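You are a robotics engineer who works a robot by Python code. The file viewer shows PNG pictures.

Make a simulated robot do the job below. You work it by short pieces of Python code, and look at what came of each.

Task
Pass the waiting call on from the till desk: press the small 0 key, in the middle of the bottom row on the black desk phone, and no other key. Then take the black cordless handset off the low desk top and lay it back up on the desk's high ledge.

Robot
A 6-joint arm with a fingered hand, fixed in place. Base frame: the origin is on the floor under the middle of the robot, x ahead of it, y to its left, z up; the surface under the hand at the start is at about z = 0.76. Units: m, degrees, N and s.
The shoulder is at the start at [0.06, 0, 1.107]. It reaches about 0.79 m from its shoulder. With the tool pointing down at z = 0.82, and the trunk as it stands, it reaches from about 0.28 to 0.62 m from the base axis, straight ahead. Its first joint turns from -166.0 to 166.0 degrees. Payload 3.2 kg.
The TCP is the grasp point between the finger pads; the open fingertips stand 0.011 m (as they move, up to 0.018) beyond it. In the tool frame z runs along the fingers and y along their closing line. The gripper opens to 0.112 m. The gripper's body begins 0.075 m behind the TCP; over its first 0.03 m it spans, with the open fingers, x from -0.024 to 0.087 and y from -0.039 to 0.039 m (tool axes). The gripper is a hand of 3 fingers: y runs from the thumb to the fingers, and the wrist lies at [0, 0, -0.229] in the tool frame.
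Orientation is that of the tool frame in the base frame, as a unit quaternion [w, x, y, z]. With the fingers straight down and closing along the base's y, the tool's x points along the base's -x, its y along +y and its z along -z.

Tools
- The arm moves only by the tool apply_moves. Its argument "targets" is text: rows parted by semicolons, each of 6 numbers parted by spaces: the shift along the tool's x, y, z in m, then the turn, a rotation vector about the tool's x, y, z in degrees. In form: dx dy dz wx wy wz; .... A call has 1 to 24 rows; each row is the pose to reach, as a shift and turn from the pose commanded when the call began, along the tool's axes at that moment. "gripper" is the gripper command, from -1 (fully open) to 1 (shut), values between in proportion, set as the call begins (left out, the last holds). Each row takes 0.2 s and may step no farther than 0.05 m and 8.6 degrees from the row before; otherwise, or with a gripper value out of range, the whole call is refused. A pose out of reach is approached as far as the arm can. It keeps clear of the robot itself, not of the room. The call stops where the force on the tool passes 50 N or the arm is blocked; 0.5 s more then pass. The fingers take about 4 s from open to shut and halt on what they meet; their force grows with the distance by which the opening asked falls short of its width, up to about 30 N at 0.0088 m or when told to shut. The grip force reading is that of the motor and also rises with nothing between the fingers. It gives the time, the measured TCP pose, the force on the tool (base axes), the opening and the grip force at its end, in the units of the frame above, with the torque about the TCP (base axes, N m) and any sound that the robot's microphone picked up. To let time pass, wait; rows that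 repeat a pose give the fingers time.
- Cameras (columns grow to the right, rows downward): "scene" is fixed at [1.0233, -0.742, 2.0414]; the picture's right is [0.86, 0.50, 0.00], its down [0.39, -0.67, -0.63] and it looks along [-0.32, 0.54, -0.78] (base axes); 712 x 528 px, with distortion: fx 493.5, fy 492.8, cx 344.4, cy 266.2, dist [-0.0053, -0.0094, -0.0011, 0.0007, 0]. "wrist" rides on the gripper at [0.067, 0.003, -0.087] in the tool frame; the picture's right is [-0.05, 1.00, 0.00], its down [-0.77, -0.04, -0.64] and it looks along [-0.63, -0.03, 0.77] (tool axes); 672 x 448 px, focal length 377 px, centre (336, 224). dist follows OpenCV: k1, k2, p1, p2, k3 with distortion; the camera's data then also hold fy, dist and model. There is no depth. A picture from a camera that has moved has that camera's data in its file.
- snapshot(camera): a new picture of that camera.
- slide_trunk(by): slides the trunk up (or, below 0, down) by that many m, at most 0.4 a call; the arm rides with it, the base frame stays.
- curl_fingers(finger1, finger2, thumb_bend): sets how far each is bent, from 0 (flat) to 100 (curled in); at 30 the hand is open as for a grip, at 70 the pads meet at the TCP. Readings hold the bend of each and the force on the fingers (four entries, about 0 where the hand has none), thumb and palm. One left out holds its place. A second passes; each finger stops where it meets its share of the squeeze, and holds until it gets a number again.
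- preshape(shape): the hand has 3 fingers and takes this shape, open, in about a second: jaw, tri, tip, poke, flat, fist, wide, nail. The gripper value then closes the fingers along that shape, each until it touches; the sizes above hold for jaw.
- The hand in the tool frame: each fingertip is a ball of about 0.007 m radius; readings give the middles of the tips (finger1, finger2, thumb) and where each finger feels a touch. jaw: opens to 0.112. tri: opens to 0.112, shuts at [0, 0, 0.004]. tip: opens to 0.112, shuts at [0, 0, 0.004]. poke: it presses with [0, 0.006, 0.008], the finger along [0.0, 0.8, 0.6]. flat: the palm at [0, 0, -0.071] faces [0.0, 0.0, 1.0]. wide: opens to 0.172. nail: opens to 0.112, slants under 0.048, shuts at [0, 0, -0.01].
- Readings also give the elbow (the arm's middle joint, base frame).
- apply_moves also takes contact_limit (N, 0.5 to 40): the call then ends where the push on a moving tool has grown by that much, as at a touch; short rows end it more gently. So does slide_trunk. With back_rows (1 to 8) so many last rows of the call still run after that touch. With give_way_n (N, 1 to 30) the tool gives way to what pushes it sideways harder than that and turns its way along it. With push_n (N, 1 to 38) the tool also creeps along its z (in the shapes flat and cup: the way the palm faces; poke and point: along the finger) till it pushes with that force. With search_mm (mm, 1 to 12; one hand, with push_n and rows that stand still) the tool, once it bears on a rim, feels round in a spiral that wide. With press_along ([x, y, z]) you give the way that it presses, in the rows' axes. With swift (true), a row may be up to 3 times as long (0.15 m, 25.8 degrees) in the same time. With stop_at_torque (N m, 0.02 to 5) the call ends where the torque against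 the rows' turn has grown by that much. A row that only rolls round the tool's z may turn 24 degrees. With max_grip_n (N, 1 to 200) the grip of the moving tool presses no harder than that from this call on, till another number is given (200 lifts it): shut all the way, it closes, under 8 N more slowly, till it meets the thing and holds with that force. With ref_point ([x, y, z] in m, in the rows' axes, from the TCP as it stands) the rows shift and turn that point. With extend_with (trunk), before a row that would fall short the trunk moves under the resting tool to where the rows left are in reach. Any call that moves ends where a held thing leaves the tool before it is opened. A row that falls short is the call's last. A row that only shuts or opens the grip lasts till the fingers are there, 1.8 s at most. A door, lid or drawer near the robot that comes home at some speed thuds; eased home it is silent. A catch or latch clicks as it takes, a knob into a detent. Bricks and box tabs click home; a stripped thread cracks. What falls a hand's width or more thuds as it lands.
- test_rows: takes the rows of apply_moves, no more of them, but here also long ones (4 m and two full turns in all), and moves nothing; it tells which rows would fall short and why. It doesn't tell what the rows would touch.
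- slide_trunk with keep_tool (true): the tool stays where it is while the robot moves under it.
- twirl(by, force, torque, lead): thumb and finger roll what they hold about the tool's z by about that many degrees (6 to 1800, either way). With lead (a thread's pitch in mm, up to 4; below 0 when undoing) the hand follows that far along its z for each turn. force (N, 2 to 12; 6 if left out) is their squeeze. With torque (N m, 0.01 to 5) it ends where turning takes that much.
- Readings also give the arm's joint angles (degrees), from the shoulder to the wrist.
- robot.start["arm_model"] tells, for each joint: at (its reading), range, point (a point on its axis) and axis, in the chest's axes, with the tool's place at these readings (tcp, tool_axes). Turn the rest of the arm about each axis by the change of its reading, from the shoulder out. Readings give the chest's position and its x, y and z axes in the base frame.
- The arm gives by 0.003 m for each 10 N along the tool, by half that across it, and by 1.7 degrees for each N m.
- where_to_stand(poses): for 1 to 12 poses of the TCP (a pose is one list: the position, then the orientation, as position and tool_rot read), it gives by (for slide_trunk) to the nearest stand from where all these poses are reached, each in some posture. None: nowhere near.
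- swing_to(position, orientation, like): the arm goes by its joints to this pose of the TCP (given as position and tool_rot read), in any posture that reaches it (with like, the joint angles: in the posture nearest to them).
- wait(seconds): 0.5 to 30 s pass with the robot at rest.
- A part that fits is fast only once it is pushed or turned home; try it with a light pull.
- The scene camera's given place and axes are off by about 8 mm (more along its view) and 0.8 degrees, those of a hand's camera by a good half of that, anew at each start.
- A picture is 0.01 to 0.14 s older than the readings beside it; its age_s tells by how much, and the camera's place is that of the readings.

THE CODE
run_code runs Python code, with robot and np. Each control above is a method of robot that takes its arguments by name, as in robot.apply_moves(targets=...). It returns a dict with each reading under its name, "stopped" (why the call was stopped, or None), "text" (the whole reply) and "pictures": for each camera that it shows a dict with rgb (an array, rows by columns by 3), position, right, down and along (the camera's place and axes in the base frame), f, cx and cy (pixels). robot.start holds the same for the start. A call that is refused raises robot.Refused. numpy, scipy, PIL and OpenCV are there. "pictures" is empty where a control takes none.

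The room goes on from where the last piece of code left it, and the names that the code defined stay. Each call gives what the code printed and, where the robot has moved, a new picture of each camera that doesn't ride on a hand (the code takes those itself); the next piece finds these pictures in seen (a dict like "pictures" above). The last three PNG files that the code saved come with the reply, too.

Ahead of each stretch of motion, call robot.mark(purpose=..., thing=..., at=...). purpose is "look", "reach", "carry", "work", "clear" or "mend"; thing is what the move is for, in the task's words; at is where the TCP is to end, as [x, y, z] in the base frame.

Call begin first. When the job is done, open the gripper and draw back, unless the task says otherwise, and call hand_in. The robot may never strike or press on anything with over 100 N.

Request:
begin()

```text
The code runs in /workdir/runs/start0.
clock: 0.0
position: [0.2627, 0.0945, 1.3284]
tool_rot: [0.001, 0.0, 1.0, -0.001]
ft_force: [-0.4, 0.6, -0.2]
moment: [0.0, -0.01, 0.02]
width: 0.1119
grip_force: 0.0
shape: jaw
bend: [30.0, 30.0, 30.0]
finger forces: [0.0, 0.0, 0.1, 0.1, 0.1, 0.0]
fingertips: [[0.0094, 0.062, 0.0046], [-0.0107, 0.0613, 0.0047], [-0.0003, -0.0629, 0.0039]]
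joint angles: [-24.9, -4.8, 0.0, 66.7, -74.2, 163.9, -139.3]
elbow: [0.0693, 0.005, 1.4033]
trunk travel left (down, up): [-0.59, 0.0]
chest position: [0.0006, 0.0008, 1.1053]
chest axes: [[1.0, 0.0, 0.0001], [0.0, 1.0, -0.0001], [-0.0001, 0.0001, 1.0]]
at 0 s; pictures: scene
```

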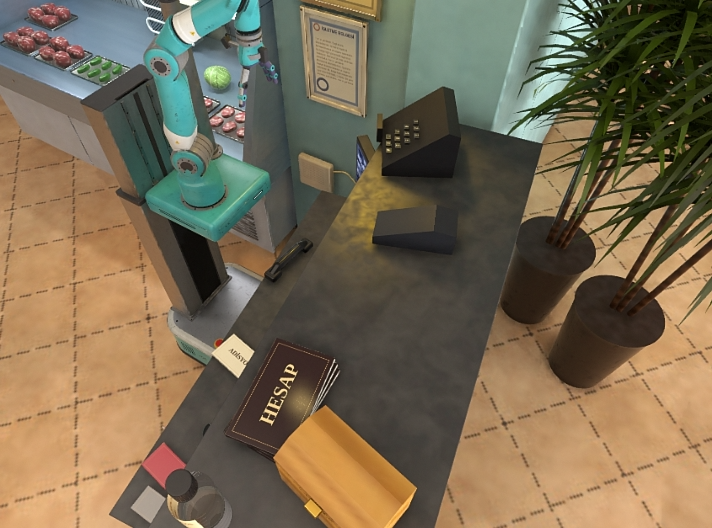

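```python
from PIL import Image
import cv2
print({k:v for k,v in robot.start.items() if k not in('pictures','text')})
s=robot.snapshot(camera='scene'); w=robot.snapshot(camera='wrist')
S0=s['pictures']['scene']; W0=w['pictures']['wrist']
for p in (S0,W0): print({k:v for k,v in p.items() if k!='rgb'})
Image.fromarray(W0['rgb']).resize((1344,896),Image.LANCZOS).save('w0.png')
Image.fromarray(S0['rgb']).resize((1424,1056),Image.LANCZOS).save('s0.png')
Image.fromarray(S0['rgb'][70:300,240:480]).resize((1200,1150),Image.LANCZOS).save('s0c.png')
```

```text
{'stopped': None, 'clock': 0.0, 'position': [0.2627, 0.0945, 1.3284], 'tool_rot': [0.001, 0.0, 1.0, -0.001], 'ft_force': [-0.4, 0.6, -0.2], 'moment': [0.0, -0.01, 0.02], 'width': 0.1119, 'grip_force': 0.0, 'shape': 'jaw', 'bend': [30.0, 30.0, 30.0], 'finger forces': [0.0, 0.0, 0.1, 0.1, 0.1, 0.0], 'fingertips': [[0.0094, 0.062, 0.0046], [-0.0107, 0.0613, 0.0047], [-0.0003, -0.0629, 0.0039]], 'joint angles': [-24.9, -4.8, 0.0, 66.7, -74.2, 163.9, -139.3], 'elbow': [0.0693, 0.005, 1.4033], 'trunk travel left (down, up)': [-0.59, 0.0], 'chest position': [0.0006, 0.0008, 1.1053], 'chest axes': [[1.0, 0.0, 0.0001], [0.0, 1.0, -0.0001], [-0.0001, 0.0001, 1.0]], 'arm_model': {'at': [-24.88, -4.79, 0.0, 66.68, -74.18, 163.86, -139.3], 'range': [[-164.0, 164.0], [-84.0, 118.0], [0.0, 0.0], [2.0, 147.0], [-164.0, 164.0], [-164.0, 164.0], [-172.0, 172.0]], 'point': [[0.0601, -0.0001, -0.1522], [0.0601, -0.0001, 0.0001], [0.0533, -0.0032, 0.0885], [0.0683, 0.0037, 0.2976], [0.1207, 0.028, 0.3669], [0.2629, 0.0939, 0.4506], [0.2629, 0.094, 0.3806]], 'axis': [[-0.0001, 0.0001, -1.0], [-0.4207, 0.9072, 0.0001], [0.0, 0.0, 0.0], [-0.4207, 0.9072, 0.0001], [0.8002, 0.3711, 0.4712], [0.657, 0.565, -0.4992], [0.001, 0.0006, -1.0]], 'slides':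 [False, False, False, False, False, False, False], 'tcp': [0.2631, 0.094, 0.2219], 'tool_axes': [[-1.0, 0.0, -0.001], [0.0, 1.0, 0.0005], [0.001, 0.0006, -1.0]]}}
{'position': array([ 1.0233, -0.742 ,  2.0414]), 'right': array([0.8645, 0.5026, 0.    ]), 'down': array([ 0.3917, -0.6737, -0.6267]), 'along': array([-0.315 ,  0.5418, -0.7793]), 'f': 493.5, 'cx': 344.4, 'cy': 266.2, 'fy': 492.8, 'dist': array([-0.0053, -0.0094, -0.0011,  0.0007,  0.    ]), 'model': 'radial', 'age_s': 0.065}
{'position': array([0.195 , 0.0964, 1.4149]), 'right': array([ 0.0454,  0.999 , -0.0011]), 'down': array([ 0.77  , -0.0342,  0.637 ]), 'along': array([ 0.6363, -0.0298, -0.7708]), 'f': 377.0, 'cx': 336.0, 'cy': 224.0, 'age_s': 0.092}
at 0 s; pictures: w0.png, s0.png, s0c.png
```

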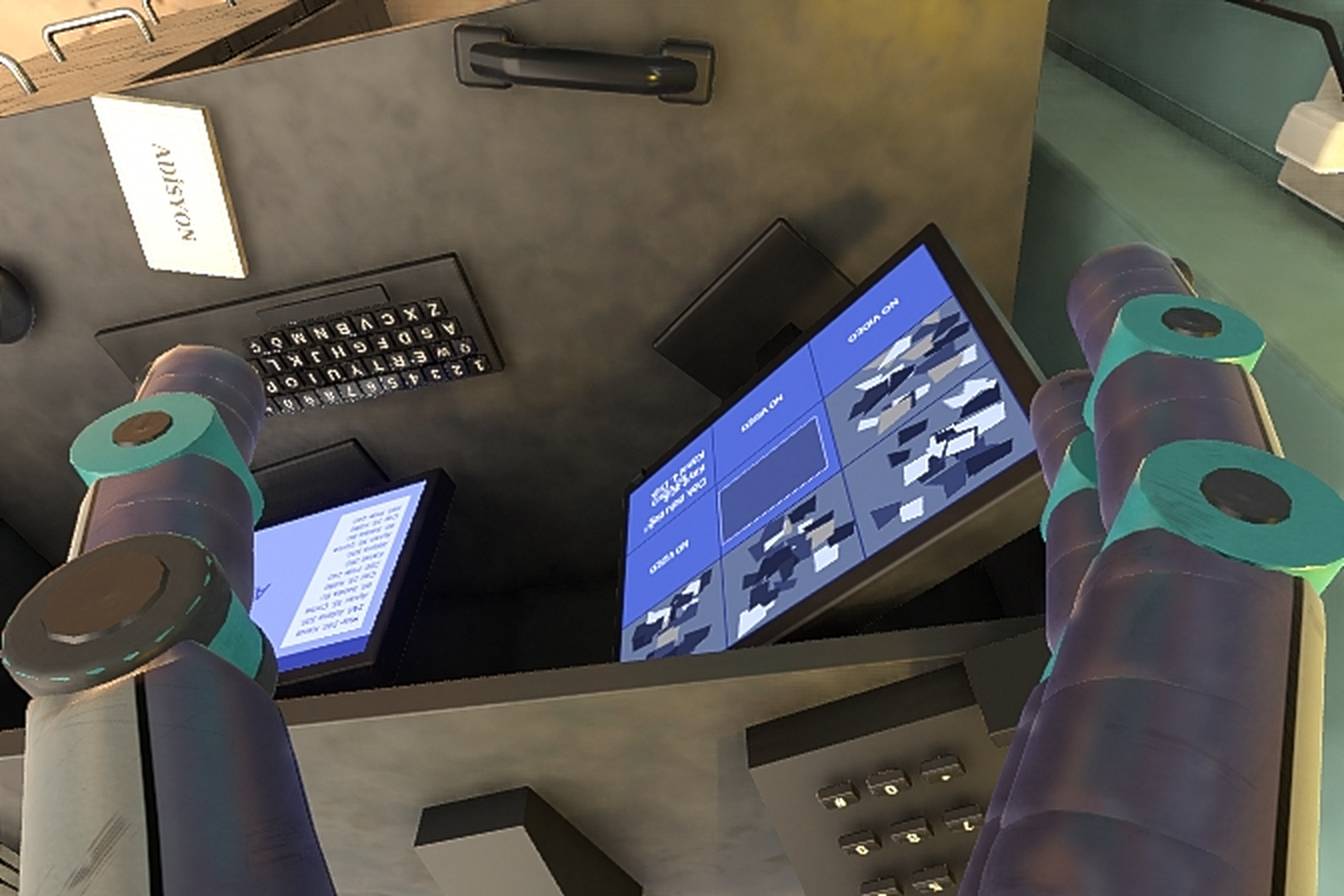

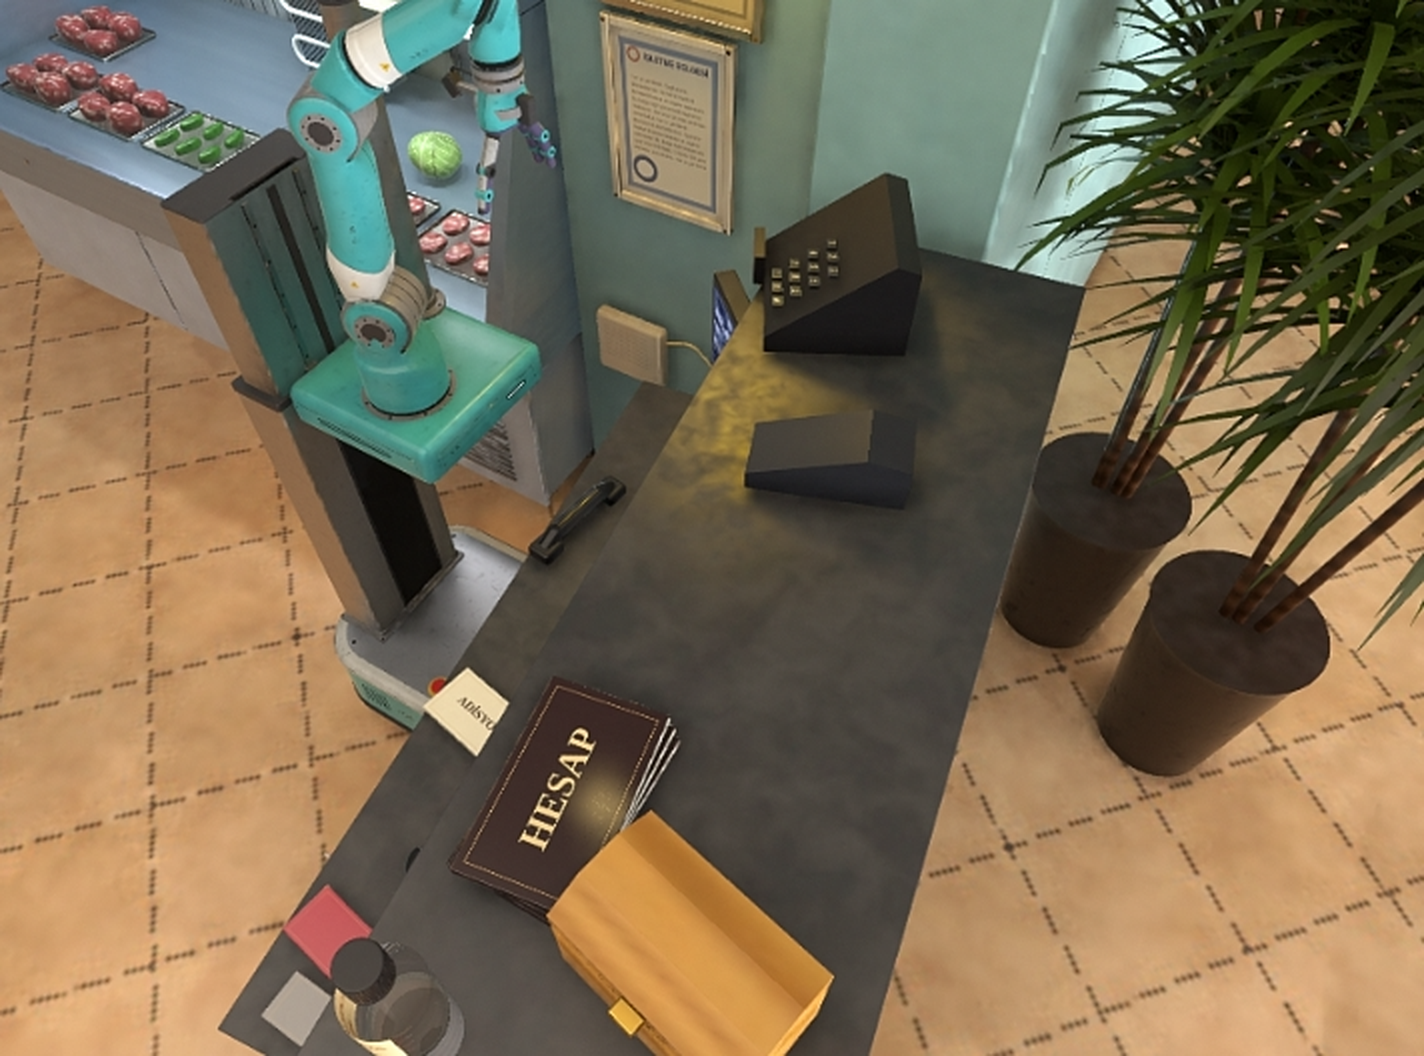

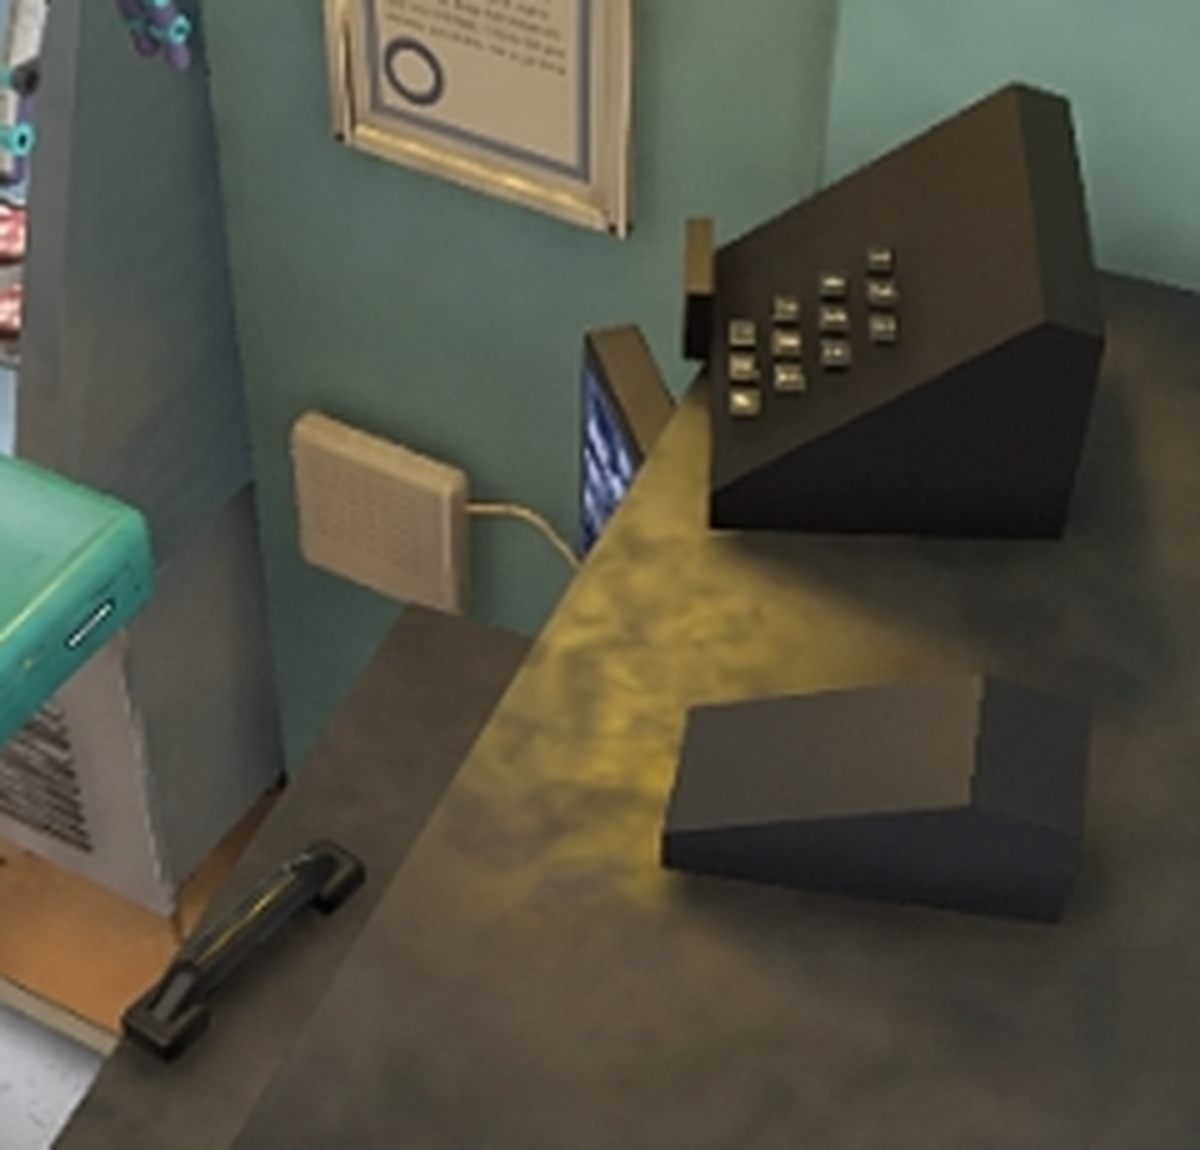

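```python
def crop(p,x0,y0,x1,y1,k,name,gamma=1.0,grid=10,marks=()):
    im=p['rgb'][y0:y1,x0:x1].astype(float)/255
    im=(im**gamma*255).astype(np.uint8)
    im=cv2.resize(im,None,fx=k,fy=k,interpolation=cv2.INTER_CUBIC)
    im=np.ascontiguousarray(im)
    if grid:
        for x in range((x0//grid+1)*grid,x1,grid):
            X=int((x-x0+.5)*k); cv2.line(im,(X,0),(X,8),(0,255,0),1); cv2.putText(im,str(x),(X-12,22),0,.4,(0,255,0),1)
        for y in range((y0//grid+1)*grid,y1,grid):
            Y=int((y-y0+.5)*k); cv2.line(im,(0,Y),(8,Y),(0,255,0),1); cv2.putText(im,str(y),(10,Y+4),0,.4,(0,255,0),1)
    for m in marks:
        cv2.drawMarker(im,(int((m[0]-x0+.5)*k),int((m[1]-y0+.5)*k)),(255,0,0),cv2.MARKER_CROSS,10,1)
    Image.fromarray(im).save(name)
def ray(p,uv):
    x=(uv[0]-p['cx'])/p['f']; y=(uv[1]-p['cy'])/p.get('fy',p['f'])
    if 'dist' in p:
        K=np.array([[p['f'],0,p['cx']],[0,p['fy'],p['cy']],[0,0,1]])
        x,y=cv2.undistortPoints(np.array([[uv]],float),K,np.array(p['dist']))[0,0]
    d=x*np.array(p['right'])+y*np.array(p['down'])+np.array(p['along'])
    return np.array(p['position']),d/np.linalg.norm(d)
def onz(p,uv,z):
    o,d=ray(p,uv); return o+d*(z-o[2])/d[2]
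def tri(*obs):
    A=np.zeros((3,3));b=np.zeros(3);rs=[ray(p,uv) for p,uv in obs]
    for o,d in rs:
        M=np.eye(3)-np.outer(d,d);A+=M;b+=M@o
    X=np.linalg.solve(A,b)
    return X,[float(np.linalg.norm(np.cross(X-o,d))) for o,d in rs]
def proj(p,X):
    v=np.array(X)-p['position']; c=np.array([v@p['right'],v@p['down'],v@p['along']])
    if 'dist' in p:
        K=np.array([[p['f'],0,p['cx']],[0,p['fy'],p['cy']],[0,0,1]])
        return cv2.projectPoints(c[None],np.zeros(3),np.zeros(3),K,np.array(p['dist']))[0][0,0]
    return np.array([p['cx']+p['f']*c[0]/c[2],p['cy']+p['f']*c[1]/c[2]])
def avg(cam,n=6):
    ps=[robot.snapshot(camera=cam)['pictures'][cam] for i in range(n)]
    p=dict(ps[-1]); p['rgb']=np.mean([q['rgb'].astype(float) for q in ps],0).round().astype(np.uint8); return p
np.set_printoptions(precision=4,suppress=True)
S0=avg('scene');W0=avg('wrist')
crop(S0,365,80,470,185,10,'a.png',0.7)
crop(W0,360,310,530,448,7,'b.png',0.7)
crop(S0,255,230,325,290,14,'c.png',0.7)
```

```text
at 0 s; pictures: a.png, b.png, c.png
```

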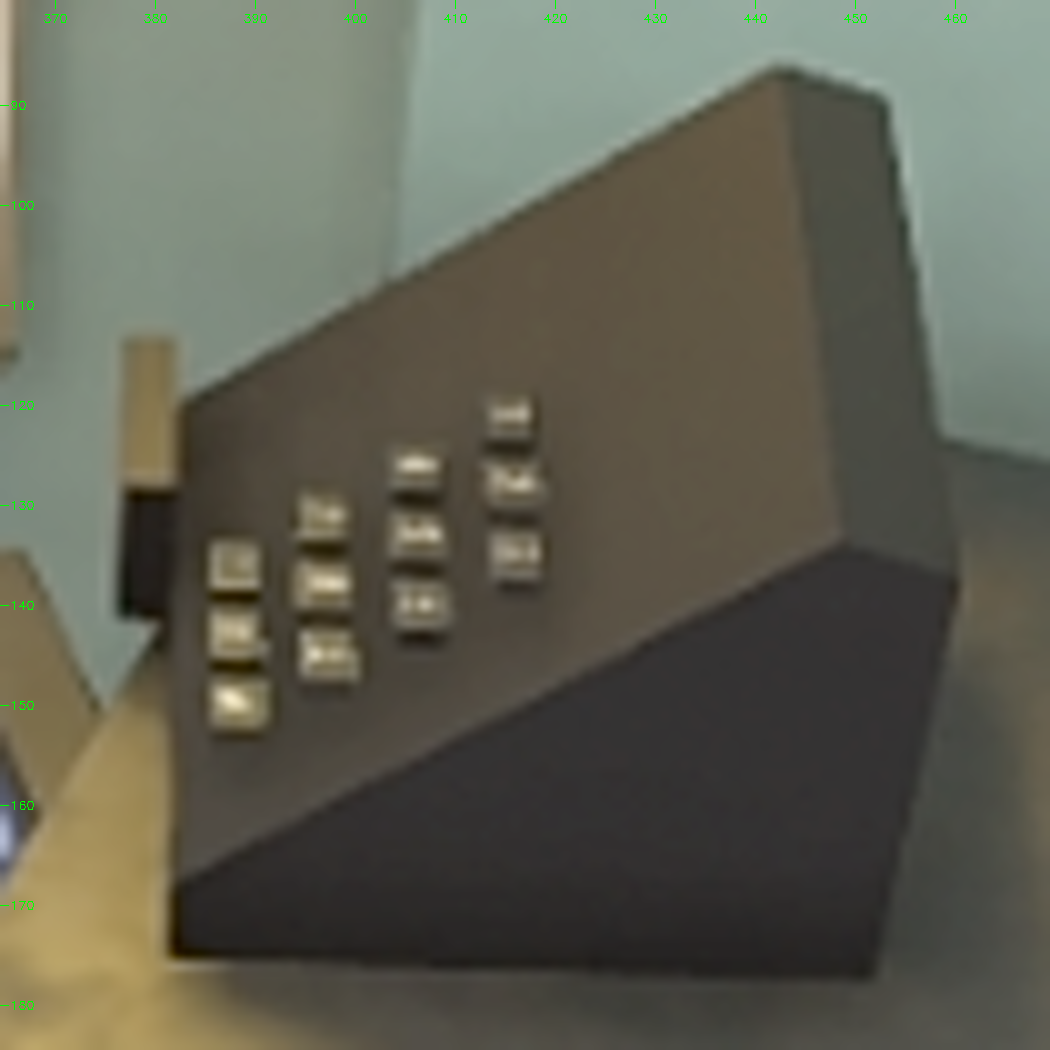

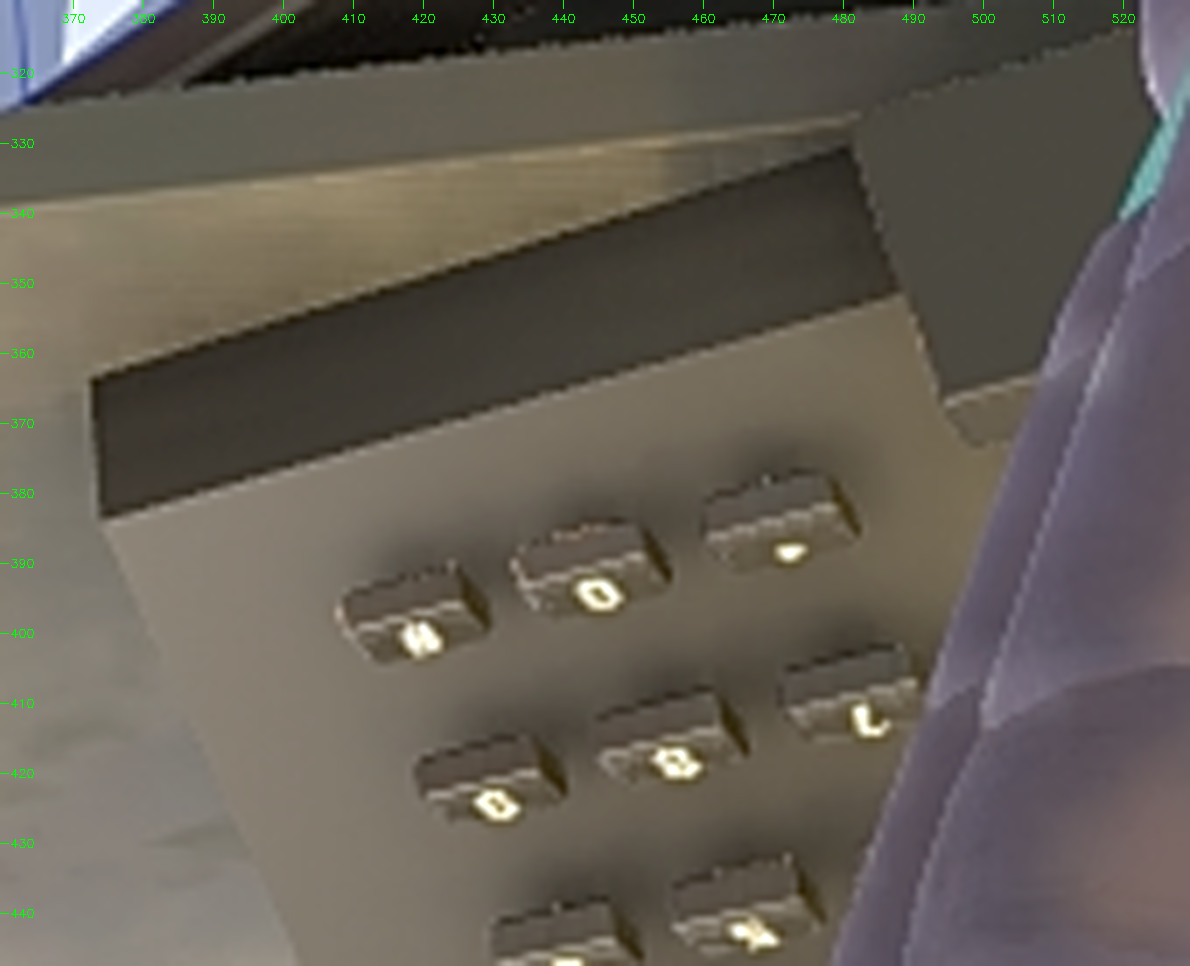

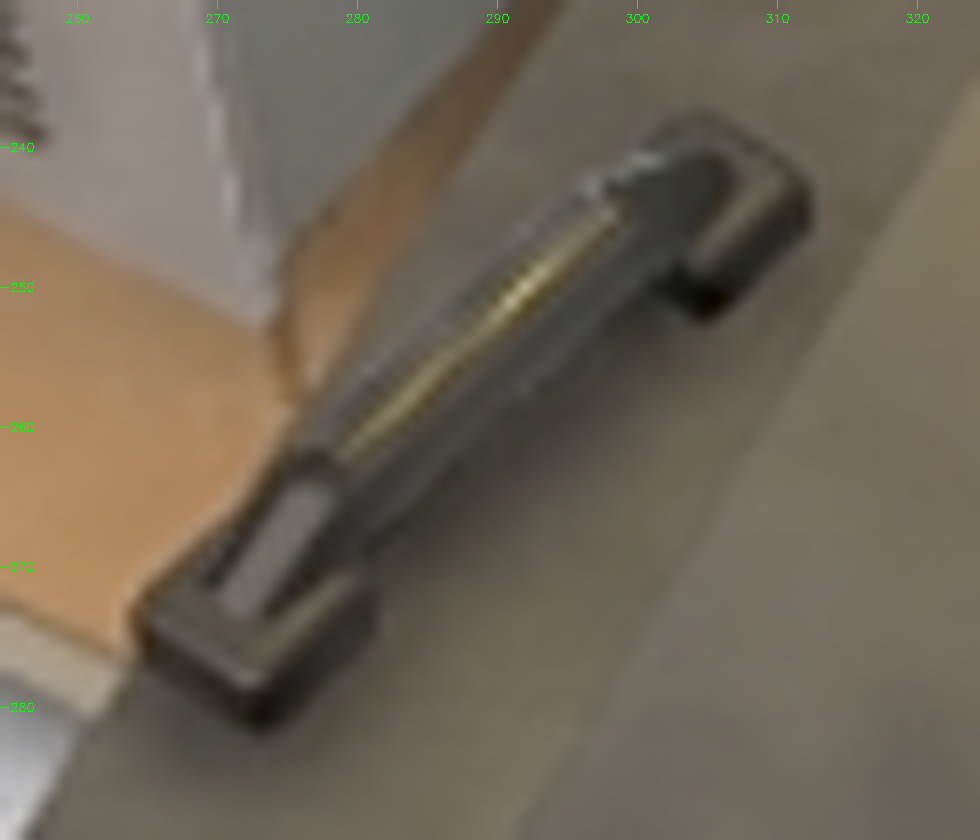

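```python
pairs={'#':((388.2,149.5),(419.6,400.8)),'0':((388.0,142.6),(445.0,394.4)),'*':((387.9,136.0),(472.3,388.2)),
'9':((397.1,144.8),(430.3,424.4)),'8':((396.9,137.8),(456.3,418.5)),'7':((396.7,131),(483.5,412.4)),
'5':((406.2,132.8),(467.3,442.8)),
'ph_bot':((381.3,175.2),(372.5,363.8)),'ph_top':((381.7,168.3),(374,383.8)),
'lip':((376.8,128.5),(494.2,367.3)),
'pos_bot':((372.2,242.7),(211,404)),'pos_top':((372.4,236.3),(207,422.5)),'pos_top2':((377.2,211.3),(262,412.7))}
T={}
for k,(a,b) in pairs.items():
    T[k],e=tri((S0,a),(W0,b)); print(k,T[k],np.round(e,4))
crop(W0,215,0,370,65,8,'a.png',0.7)
crop(W0,30,30,140,150,8,'b.png',1)
crop(S0,200,320,270,390,12,'c.png',1)
```

```text
# [0.6046 0.1799 1.2377] [0.0186 0.0186]
0 [0.5919 0.2049 1.2375] [0.0185 0.0185]
* [0.5795 0.2305 1.2373] [0.0179 0.0179]
9 [0.6245 0.1899 1.2535] [0.018 0.018]
8 [0.6119 0.2154 1.2533] [0.0179 0.0179]
7 [0.5992 0.241  1.2531] [0.0179 0.0179]
5 [0.6323 0.2258 1.2693] [0.0177 0.0177]
ph_bot [0.6094 0.134  1.1907] [0.0189 0.0189]
ph_top [0.6102 0.1334 1.2143] [0.0183 0.0183]
lip [0.5396 0.2441 1.2375] [0.0182 0.0182]
pos_bot [ 0.6942 -0.0777  1.1909] [0.0173 0.0173]
pos_top [ 0.6948 -0.0779  1.2136] [0.0164 0.0164]
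pos_top2 [ 0.6692 -0.0038  1.2145] [0.016 0.016]
at 0 s; pictures: a.png, b.png, c.png
```

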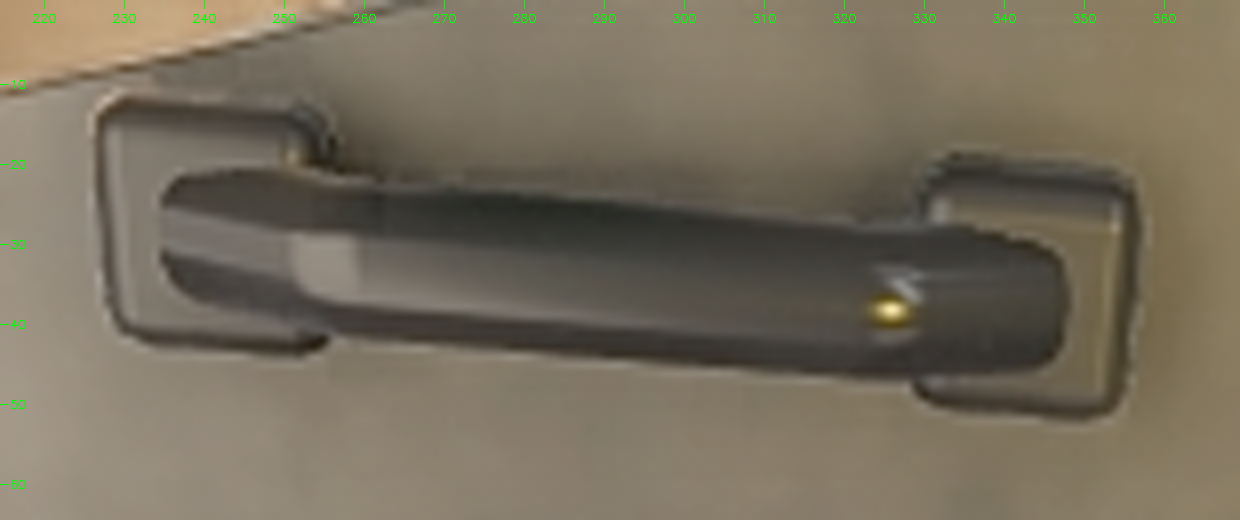

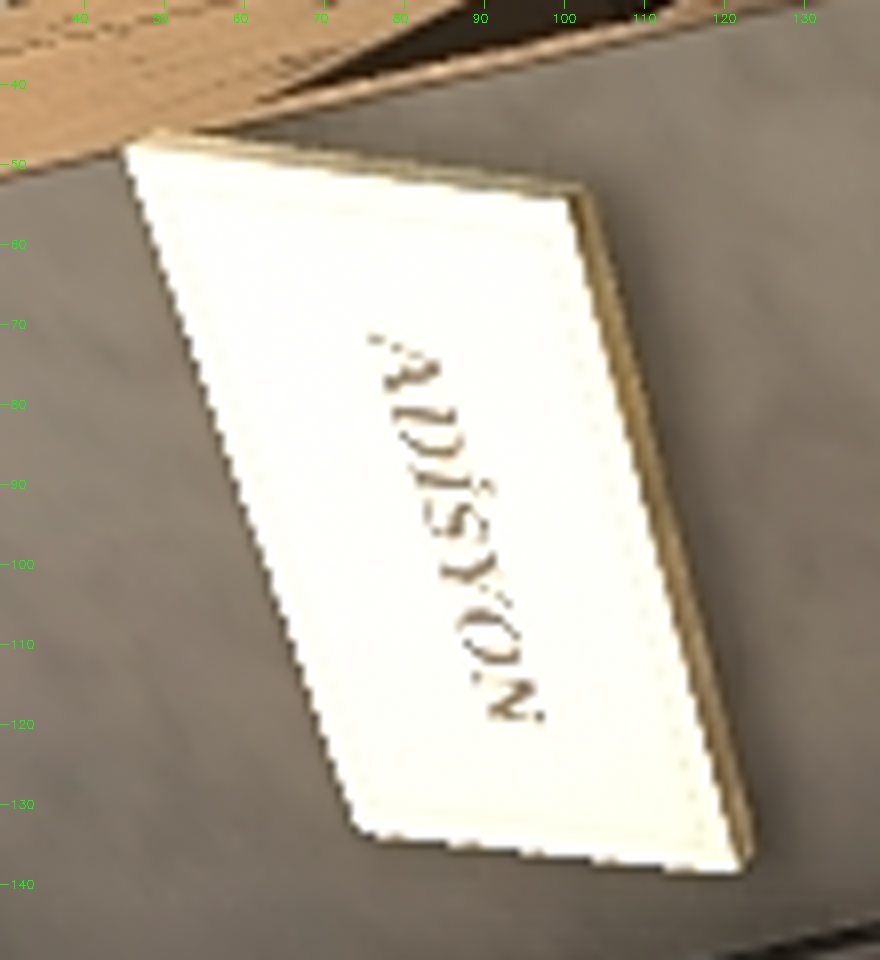

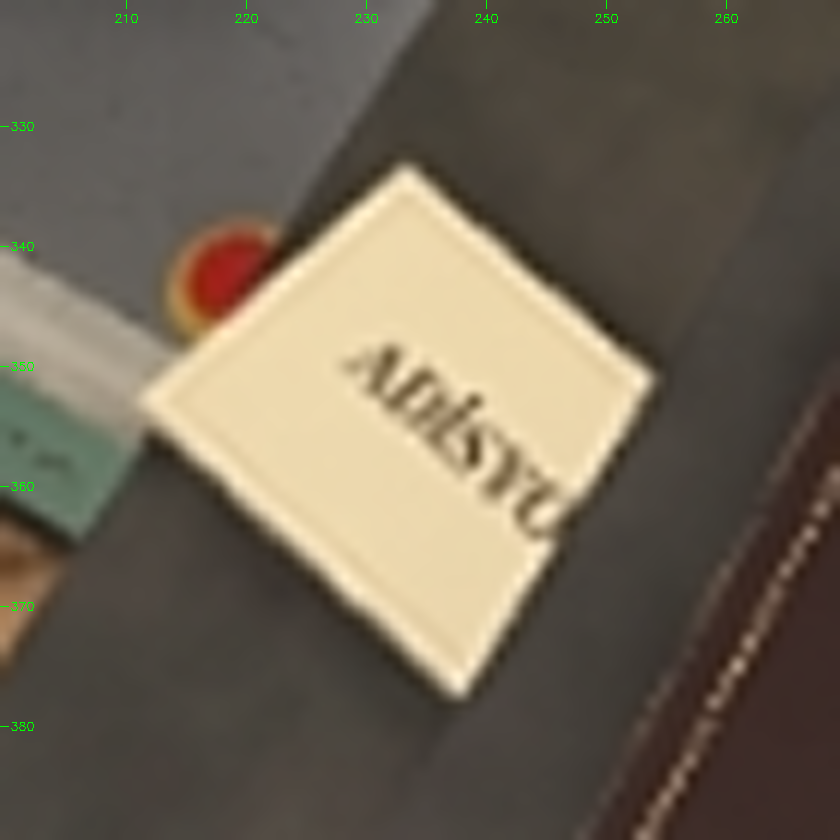

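```python
from scipy.spatial.transform import Rotation as Rot
def Rq(q): return Rot.from_quat([q[1],q[2],q[3],q[0]]).as_matrix()
def qR(R):
    q=Rot.from_matrix(R).as_quat(); return [float(q[3]),float(q[0]),float(q[1]),float(q[2])]
st=robot.start
P0=np.array(st['position']);R0=Rq(st['tool_rot'])
tips=[P0+R0@np.array(t) for t in st['fingertips']]
am=st['arm_model']; ch=np.array(st['chest position'])
jp=[ch+np.array(p) for p in am['point']]
ms=[proj(S0,t) for t in tips+jp]; print(np.array(ms))
mw=[proj(W0,t) for t in tips]; print(np.array(mw))
crop(S0,215,0,300,120,9,'a.png',0.8,marks=ms)
crop(S0,130,0,290,250,5,'b.png',0.8,marks=ms)
crop(W0,0,100,672,320,2,'c.png',0.8,grid=50,marks=mw)
```

```text
[[262.5131  91.4011]
 [268.6298  93.7055]
 [235.6655 116.5024]
 [198.7965 204.2266]
 [186.7921 166.3498]
 [176.267  141.1971]
 [160.2767  71.1484]
 [175.8071  44.5343]
 [235.8156  10.1854]
 [241.0261  41.642 ]]
[[560.0349 169.4758]
 [536.4077 224.5896]
 [133.8296 214.4034]]
at 0 s; pictures: a.png, b.png, c.png
```

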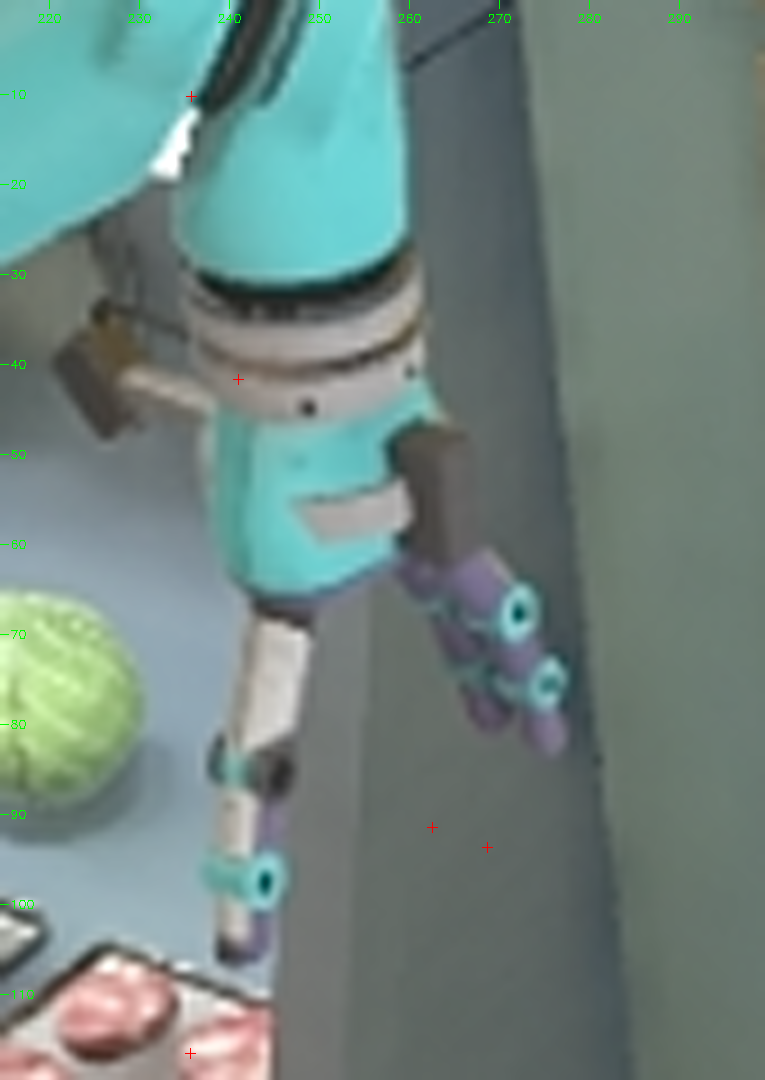

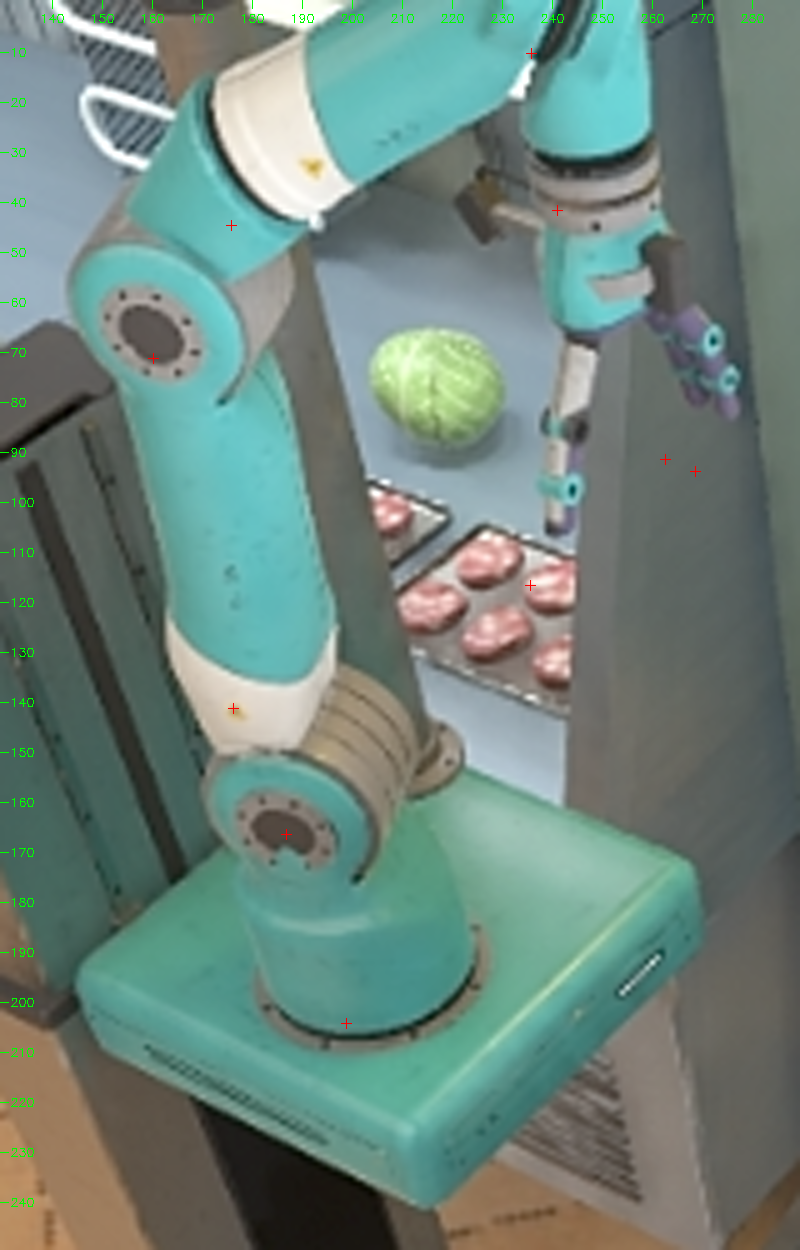

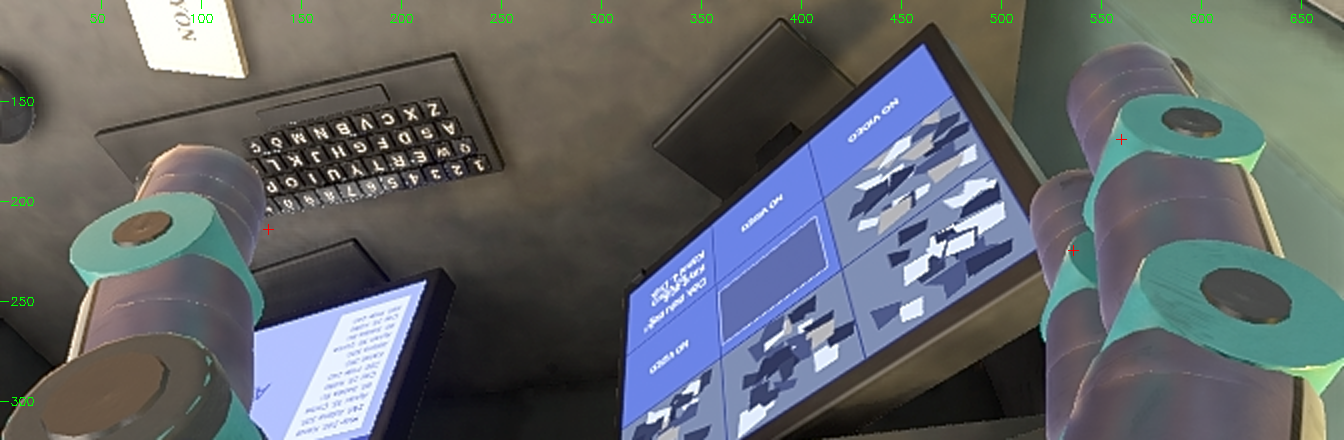

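```python
crop(W0,50,160,150,260,9,'a.png',0.7)
crop(W0,500,110,620,250,8,'b.png',0.7)
crop(S0,230,65,290,115,16,'c.png',0.8)
```

```text
at 0 s; pictures: a.png, b.png, c.png
```

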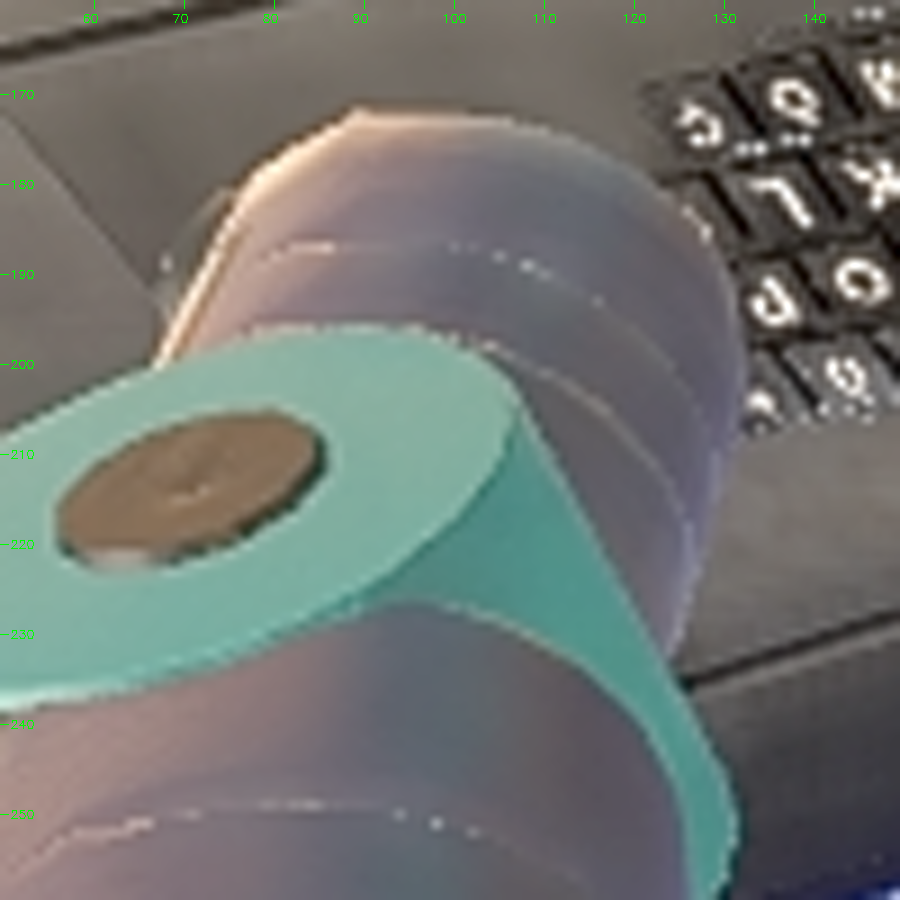

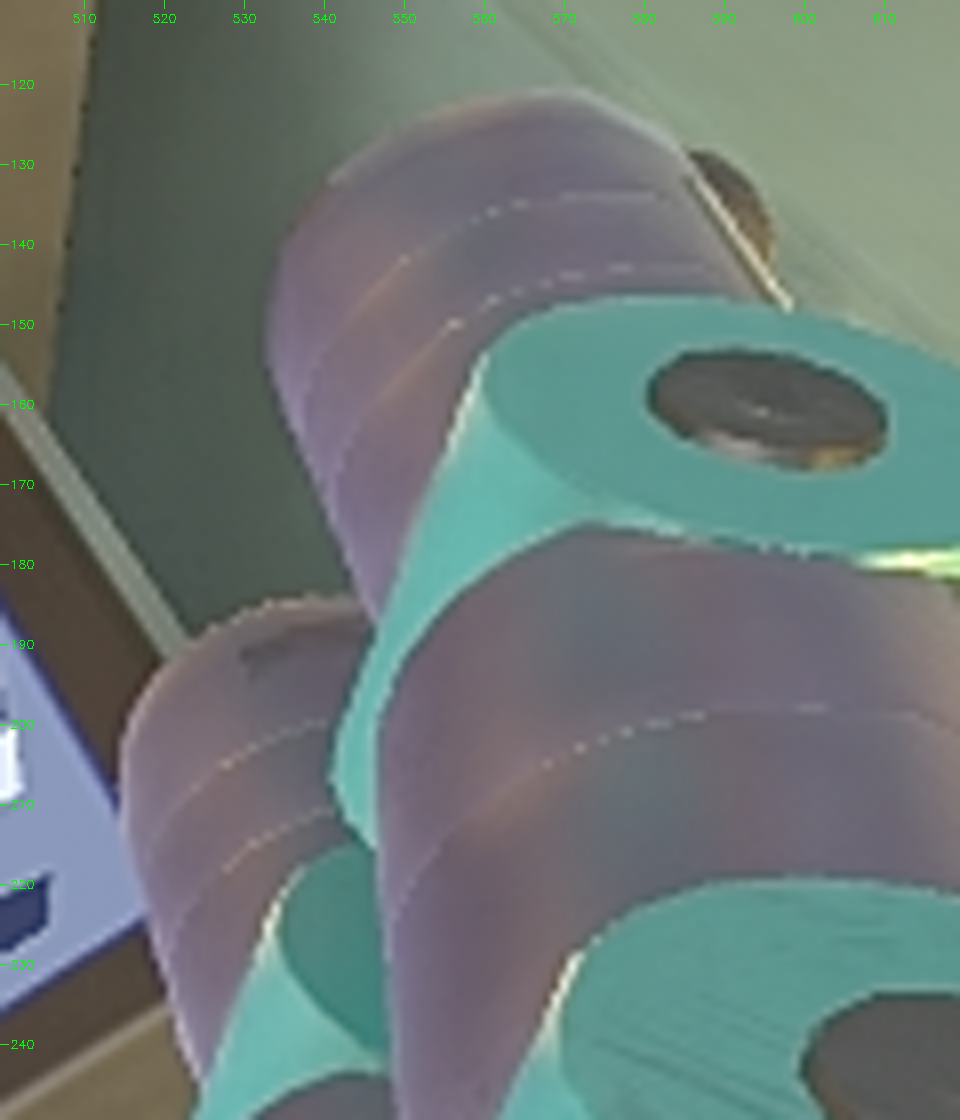

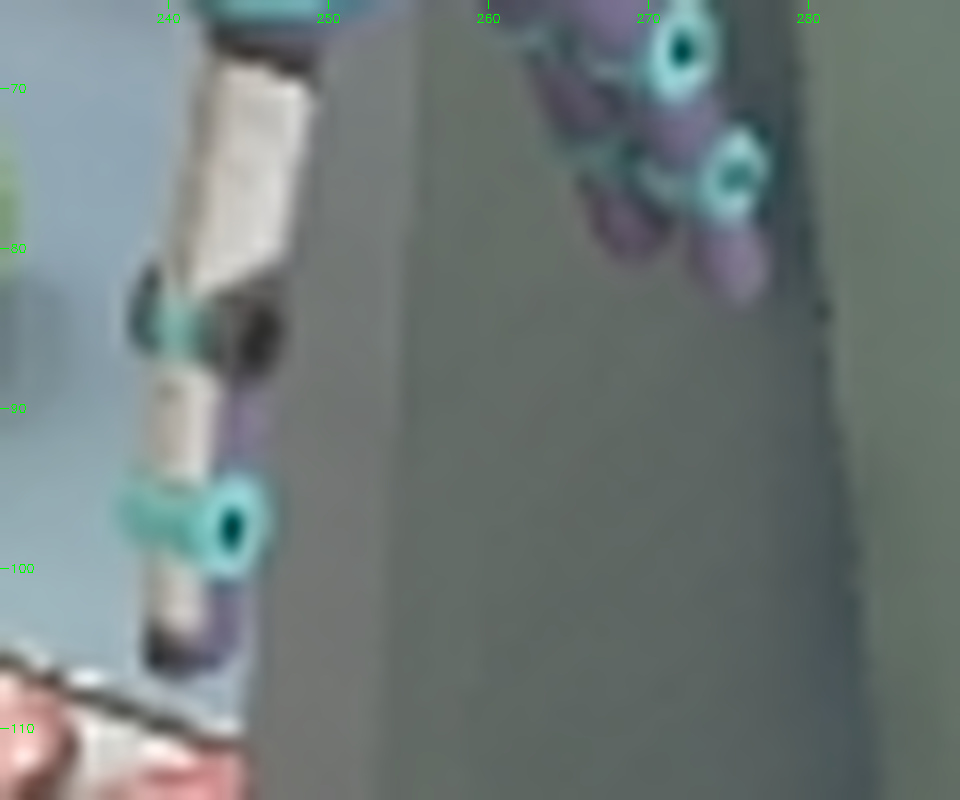

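```python
from scipy.optimize import least_squares
def corr(p,x):
    C=np.array([p['right'],p['down'],p['along']]).T
    u,_,vt=np.linalg.svd(C);C=u@vt
    q=dict(p); q['position']=np.array(p['position'])+C@x[:3]
    C2=C@Rot.from_rotvec(x[3:6]).as_matrix()
    q['right'],q['down'],q['along']=C2.T
    return q
views={'S0':('s',S0),'W0':('w',W0)}
obs={k:{'S0':a,'W0':b} for k,(a,b) in pairs.items()}
obs['pad1']={'S0':(233.3,332.9),'W0':(100.2,54.3)}
obs['pad2']={'S0':(210.7,352.8),'W0':(44.8,47.8)}
obs['hs1']={'S0':(272.4,278.3),'W0':(229.5,40.5)}
obs['hs2']={'S0':(264.3,273.2),'W0':(228,13.8)}
obs['hs3']={'S0':(311.3,242.3),'W0':(353.5,50)}
obs['hs4']={'S0':(304.5,237.8),'W0':(355,24)}
sig={'hs1':1.2,'hs2':1.2,'hs3':1.2,'hs4':1.2,'pos_bot':1.2,'pos_top':1.2,'pos_top2':1.2}
known=[('S0',tips[0],(268.8,78.6),.6),('S0',tips[1],(275,81),.6),('S0',tips[2],(241.4,104),.6),('S0',jp[0],(203.8,192.3),1.5),
('W0',tips[0],(562,149),3),('W0',tips[1],(540,208),3),('W0',tips[2],(103,200),3)]
extra=lambda X:[(X['ph_bot'][2]-X['pos_bot'][2])/.001,(X['pad1'][2]-X['pad2'][2])/.001,(X['hs1'][2]-X['hs3'][2])/.002,(X['#'][2]-X['*'][2])/.0005]
def BA():
    global xs,xw,X,V
    names=list(obs)
    x0=np.concatenate([np.zeros(12)]+[tri(*[(views[v][1],uv) for v,uv in obs[k].items()])[0] for k in names])
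    def f(x):
        V={n:corr(p,x[:6] if t=='s' else x[6:12]) for n,(t,p) in views.items()}
        r=list(x[:6]/np.array([.008,.008,.014,*[np.radians(.8)]*3]))+list(x[6:12]/np.array([.005,.005,.008,*[np.radians(.5)]*3]))
        X={k:x[12+3*i:15+3*i] for i,k in enumerate(names)}
        for k in names:
            for v,uv in obs[k].items(): r+=list((proj(V[v],X[k])-uv)/(sig.get(k,.5)*(1 if v[0]=='S' else 1.4)))
        for v,P,uv,s in known: r+=list((proj(V[v],P)-uv)/s)
        return np.array(r+extra(X))
    o=least_squares(f,x0,x_scale=.01)
    xs,xw=o.x[:6],o.x[6:12]
    sd=np.sqrt(np.diag(np.linalg.inv(o.jac.T@o.jac)))
    X={k:o.x[12+3*i:15+3*i] for i,k in enumerate(names)}
    V={n:corr(p,xs if t=='s' else xw) for n,(t,p) in views.items()}
    print('cost',2*o.cost,len(o.fun)-len(o.x),'scene',xs[:3],np.degrees(xs[3:]),'wrist',xw[:3],np.degrees(xw[3:]))
    for i,k in enumerate(names): print(k,X[k],sd[12+3*i:15+3*i],{v:np.round(proj(V[v],X[k])-uv,1).tolist() for v,uv in obs[k].items()})
    for v,P,uv,s in known: print(v,np.round(proj(V[v],P)-uv,1))
BA()
```

```text
cost 12.272413146671878 37 scene [-0.003   0.0062  0.0086] [-0.9146 -0.538  -0.4241] wrist [0.004  0.0036 0.0082] [-0.3532  0.0326  0.0828]
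# [0.6013 0.1693 1.2276] [0.0028 0.0021 0.0024] {'S0': [-0.2, 0.2], 'W0': [0.2, 0.2]}
0 [0.5882 0.1937 1.2275] [0.0027 0.0021 0.0025] {'S0': [-0.1, 0.1], 'W0': [0.1, 0.1]}
* [0.5755 0.2187 1.2277] [0.0026 0.0021 0.0024] {'S0': [0.2, -0.2], 'W0': [-0.1, -0.2]}
9 [0.6203 0.1794 1.2434] [0.0029 0.0022 0.0025] {'S0': [-0.0, 0.1], 'W0': [0.0, 0.0]}
8 [0.6072 0.2042 1.2434] [0.0028 0.0021 0.0025] {'S0': [-0.0, 0.0], 'W0': [0.0, 0.0]}
7 [0.594  0.2289 1.2435] [0.0028 0.0022 0.0025] {'S0': [0.0, -0.1], 'W0': [-0.0, -0.0]}
5 [0.6265 0.2145 1.2594] [0.0029 0.0022 0.0026] {'S0': [-0.0, 0.0], 'W0': [0.0, 0.0]}
ph_bot [0.6089 0.1238 1.1804] [0.0029 0.0022 0.0027] {'S0': [-0.2, 0.2], 'W0': [0.2, 0.2]}
ph_top [0.6092 0.1236 1.2039] [0.0029 0.0022 0.0026] {'S0': [-0.0, 0.0], 'W0': [0.0, 0.0]}
lip [0.5357 0.2314 1.2281] [0.0025 0.002  0.0023] {'S0': [0.1, -0.2], 'W0': [-0.1, -0.1]}
pos_bot [ 0.6988 -0.0879  1.1806] [0.0043 0.0036 0.0029] {'S0': [-0.4, 0.6], 'W0': [0.6, -0.1]}
pos_top [ 0.6989 -0.0878  1.2042] [0.0043 0.0035 0.0035] {'S0': [-0.1, 0.1], 'W0': [0.1, 0.1]}
pos_top2 [ 0.6717 -0.0129  1.2048] [0.0041 0.0032 0.0033] {'S0': [0.5, -0.4], 'W0': [-0.5, -0.4]}
pad1 [ 0.3642 -0.2842  0.7751] [0.0041 0.0039 0.0051] {'S0': [-0.0, 0.0], 'W0': [0.1, -0.0]}
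pad2 [ 0.3505 -0.3678  0.775 ] [0.0043 0.0043 0.0051] {'S0': [0.3, -0.0], 'W0': [-0.2, -0.1]}
hs1 [ 0.3511 -0.0703  0.7852] [0.004  0.0037 0.0062] {'S0': [-0.1, 0.2], 'W0': [0.2, -0.1]}
hs2 [ 0.3153 -0.0651  0.7828] [0.004  0.0036 0.0069] {'S0': [-0.1, 0.0], 'W0': [0.1, 0.0]}
hs3 [0.3737 0.1193 0.785 ] [0.004  0.0038 0.0063] {'S0': [0.1, -0.3], 'W0': [-0.2, 0.0]}
hs4 [0.339  0.1237 0.7798] [0.0039 0.0038 0.0079] {'S0': [-0.9, 0.3], 'W0': [0.7, 0.5]}
S0 [-0. -0.]
S0 [-0.1 -0.1]
S0 [ 0.2 -0.2]
S0 [0.3 0.7]
W0 [ 1.2 -0.8]
W0 [-2.7  1.7]
W0 [ 0.8 -1.1]
at 0 s; pictures: none, as the robot has not moved
```

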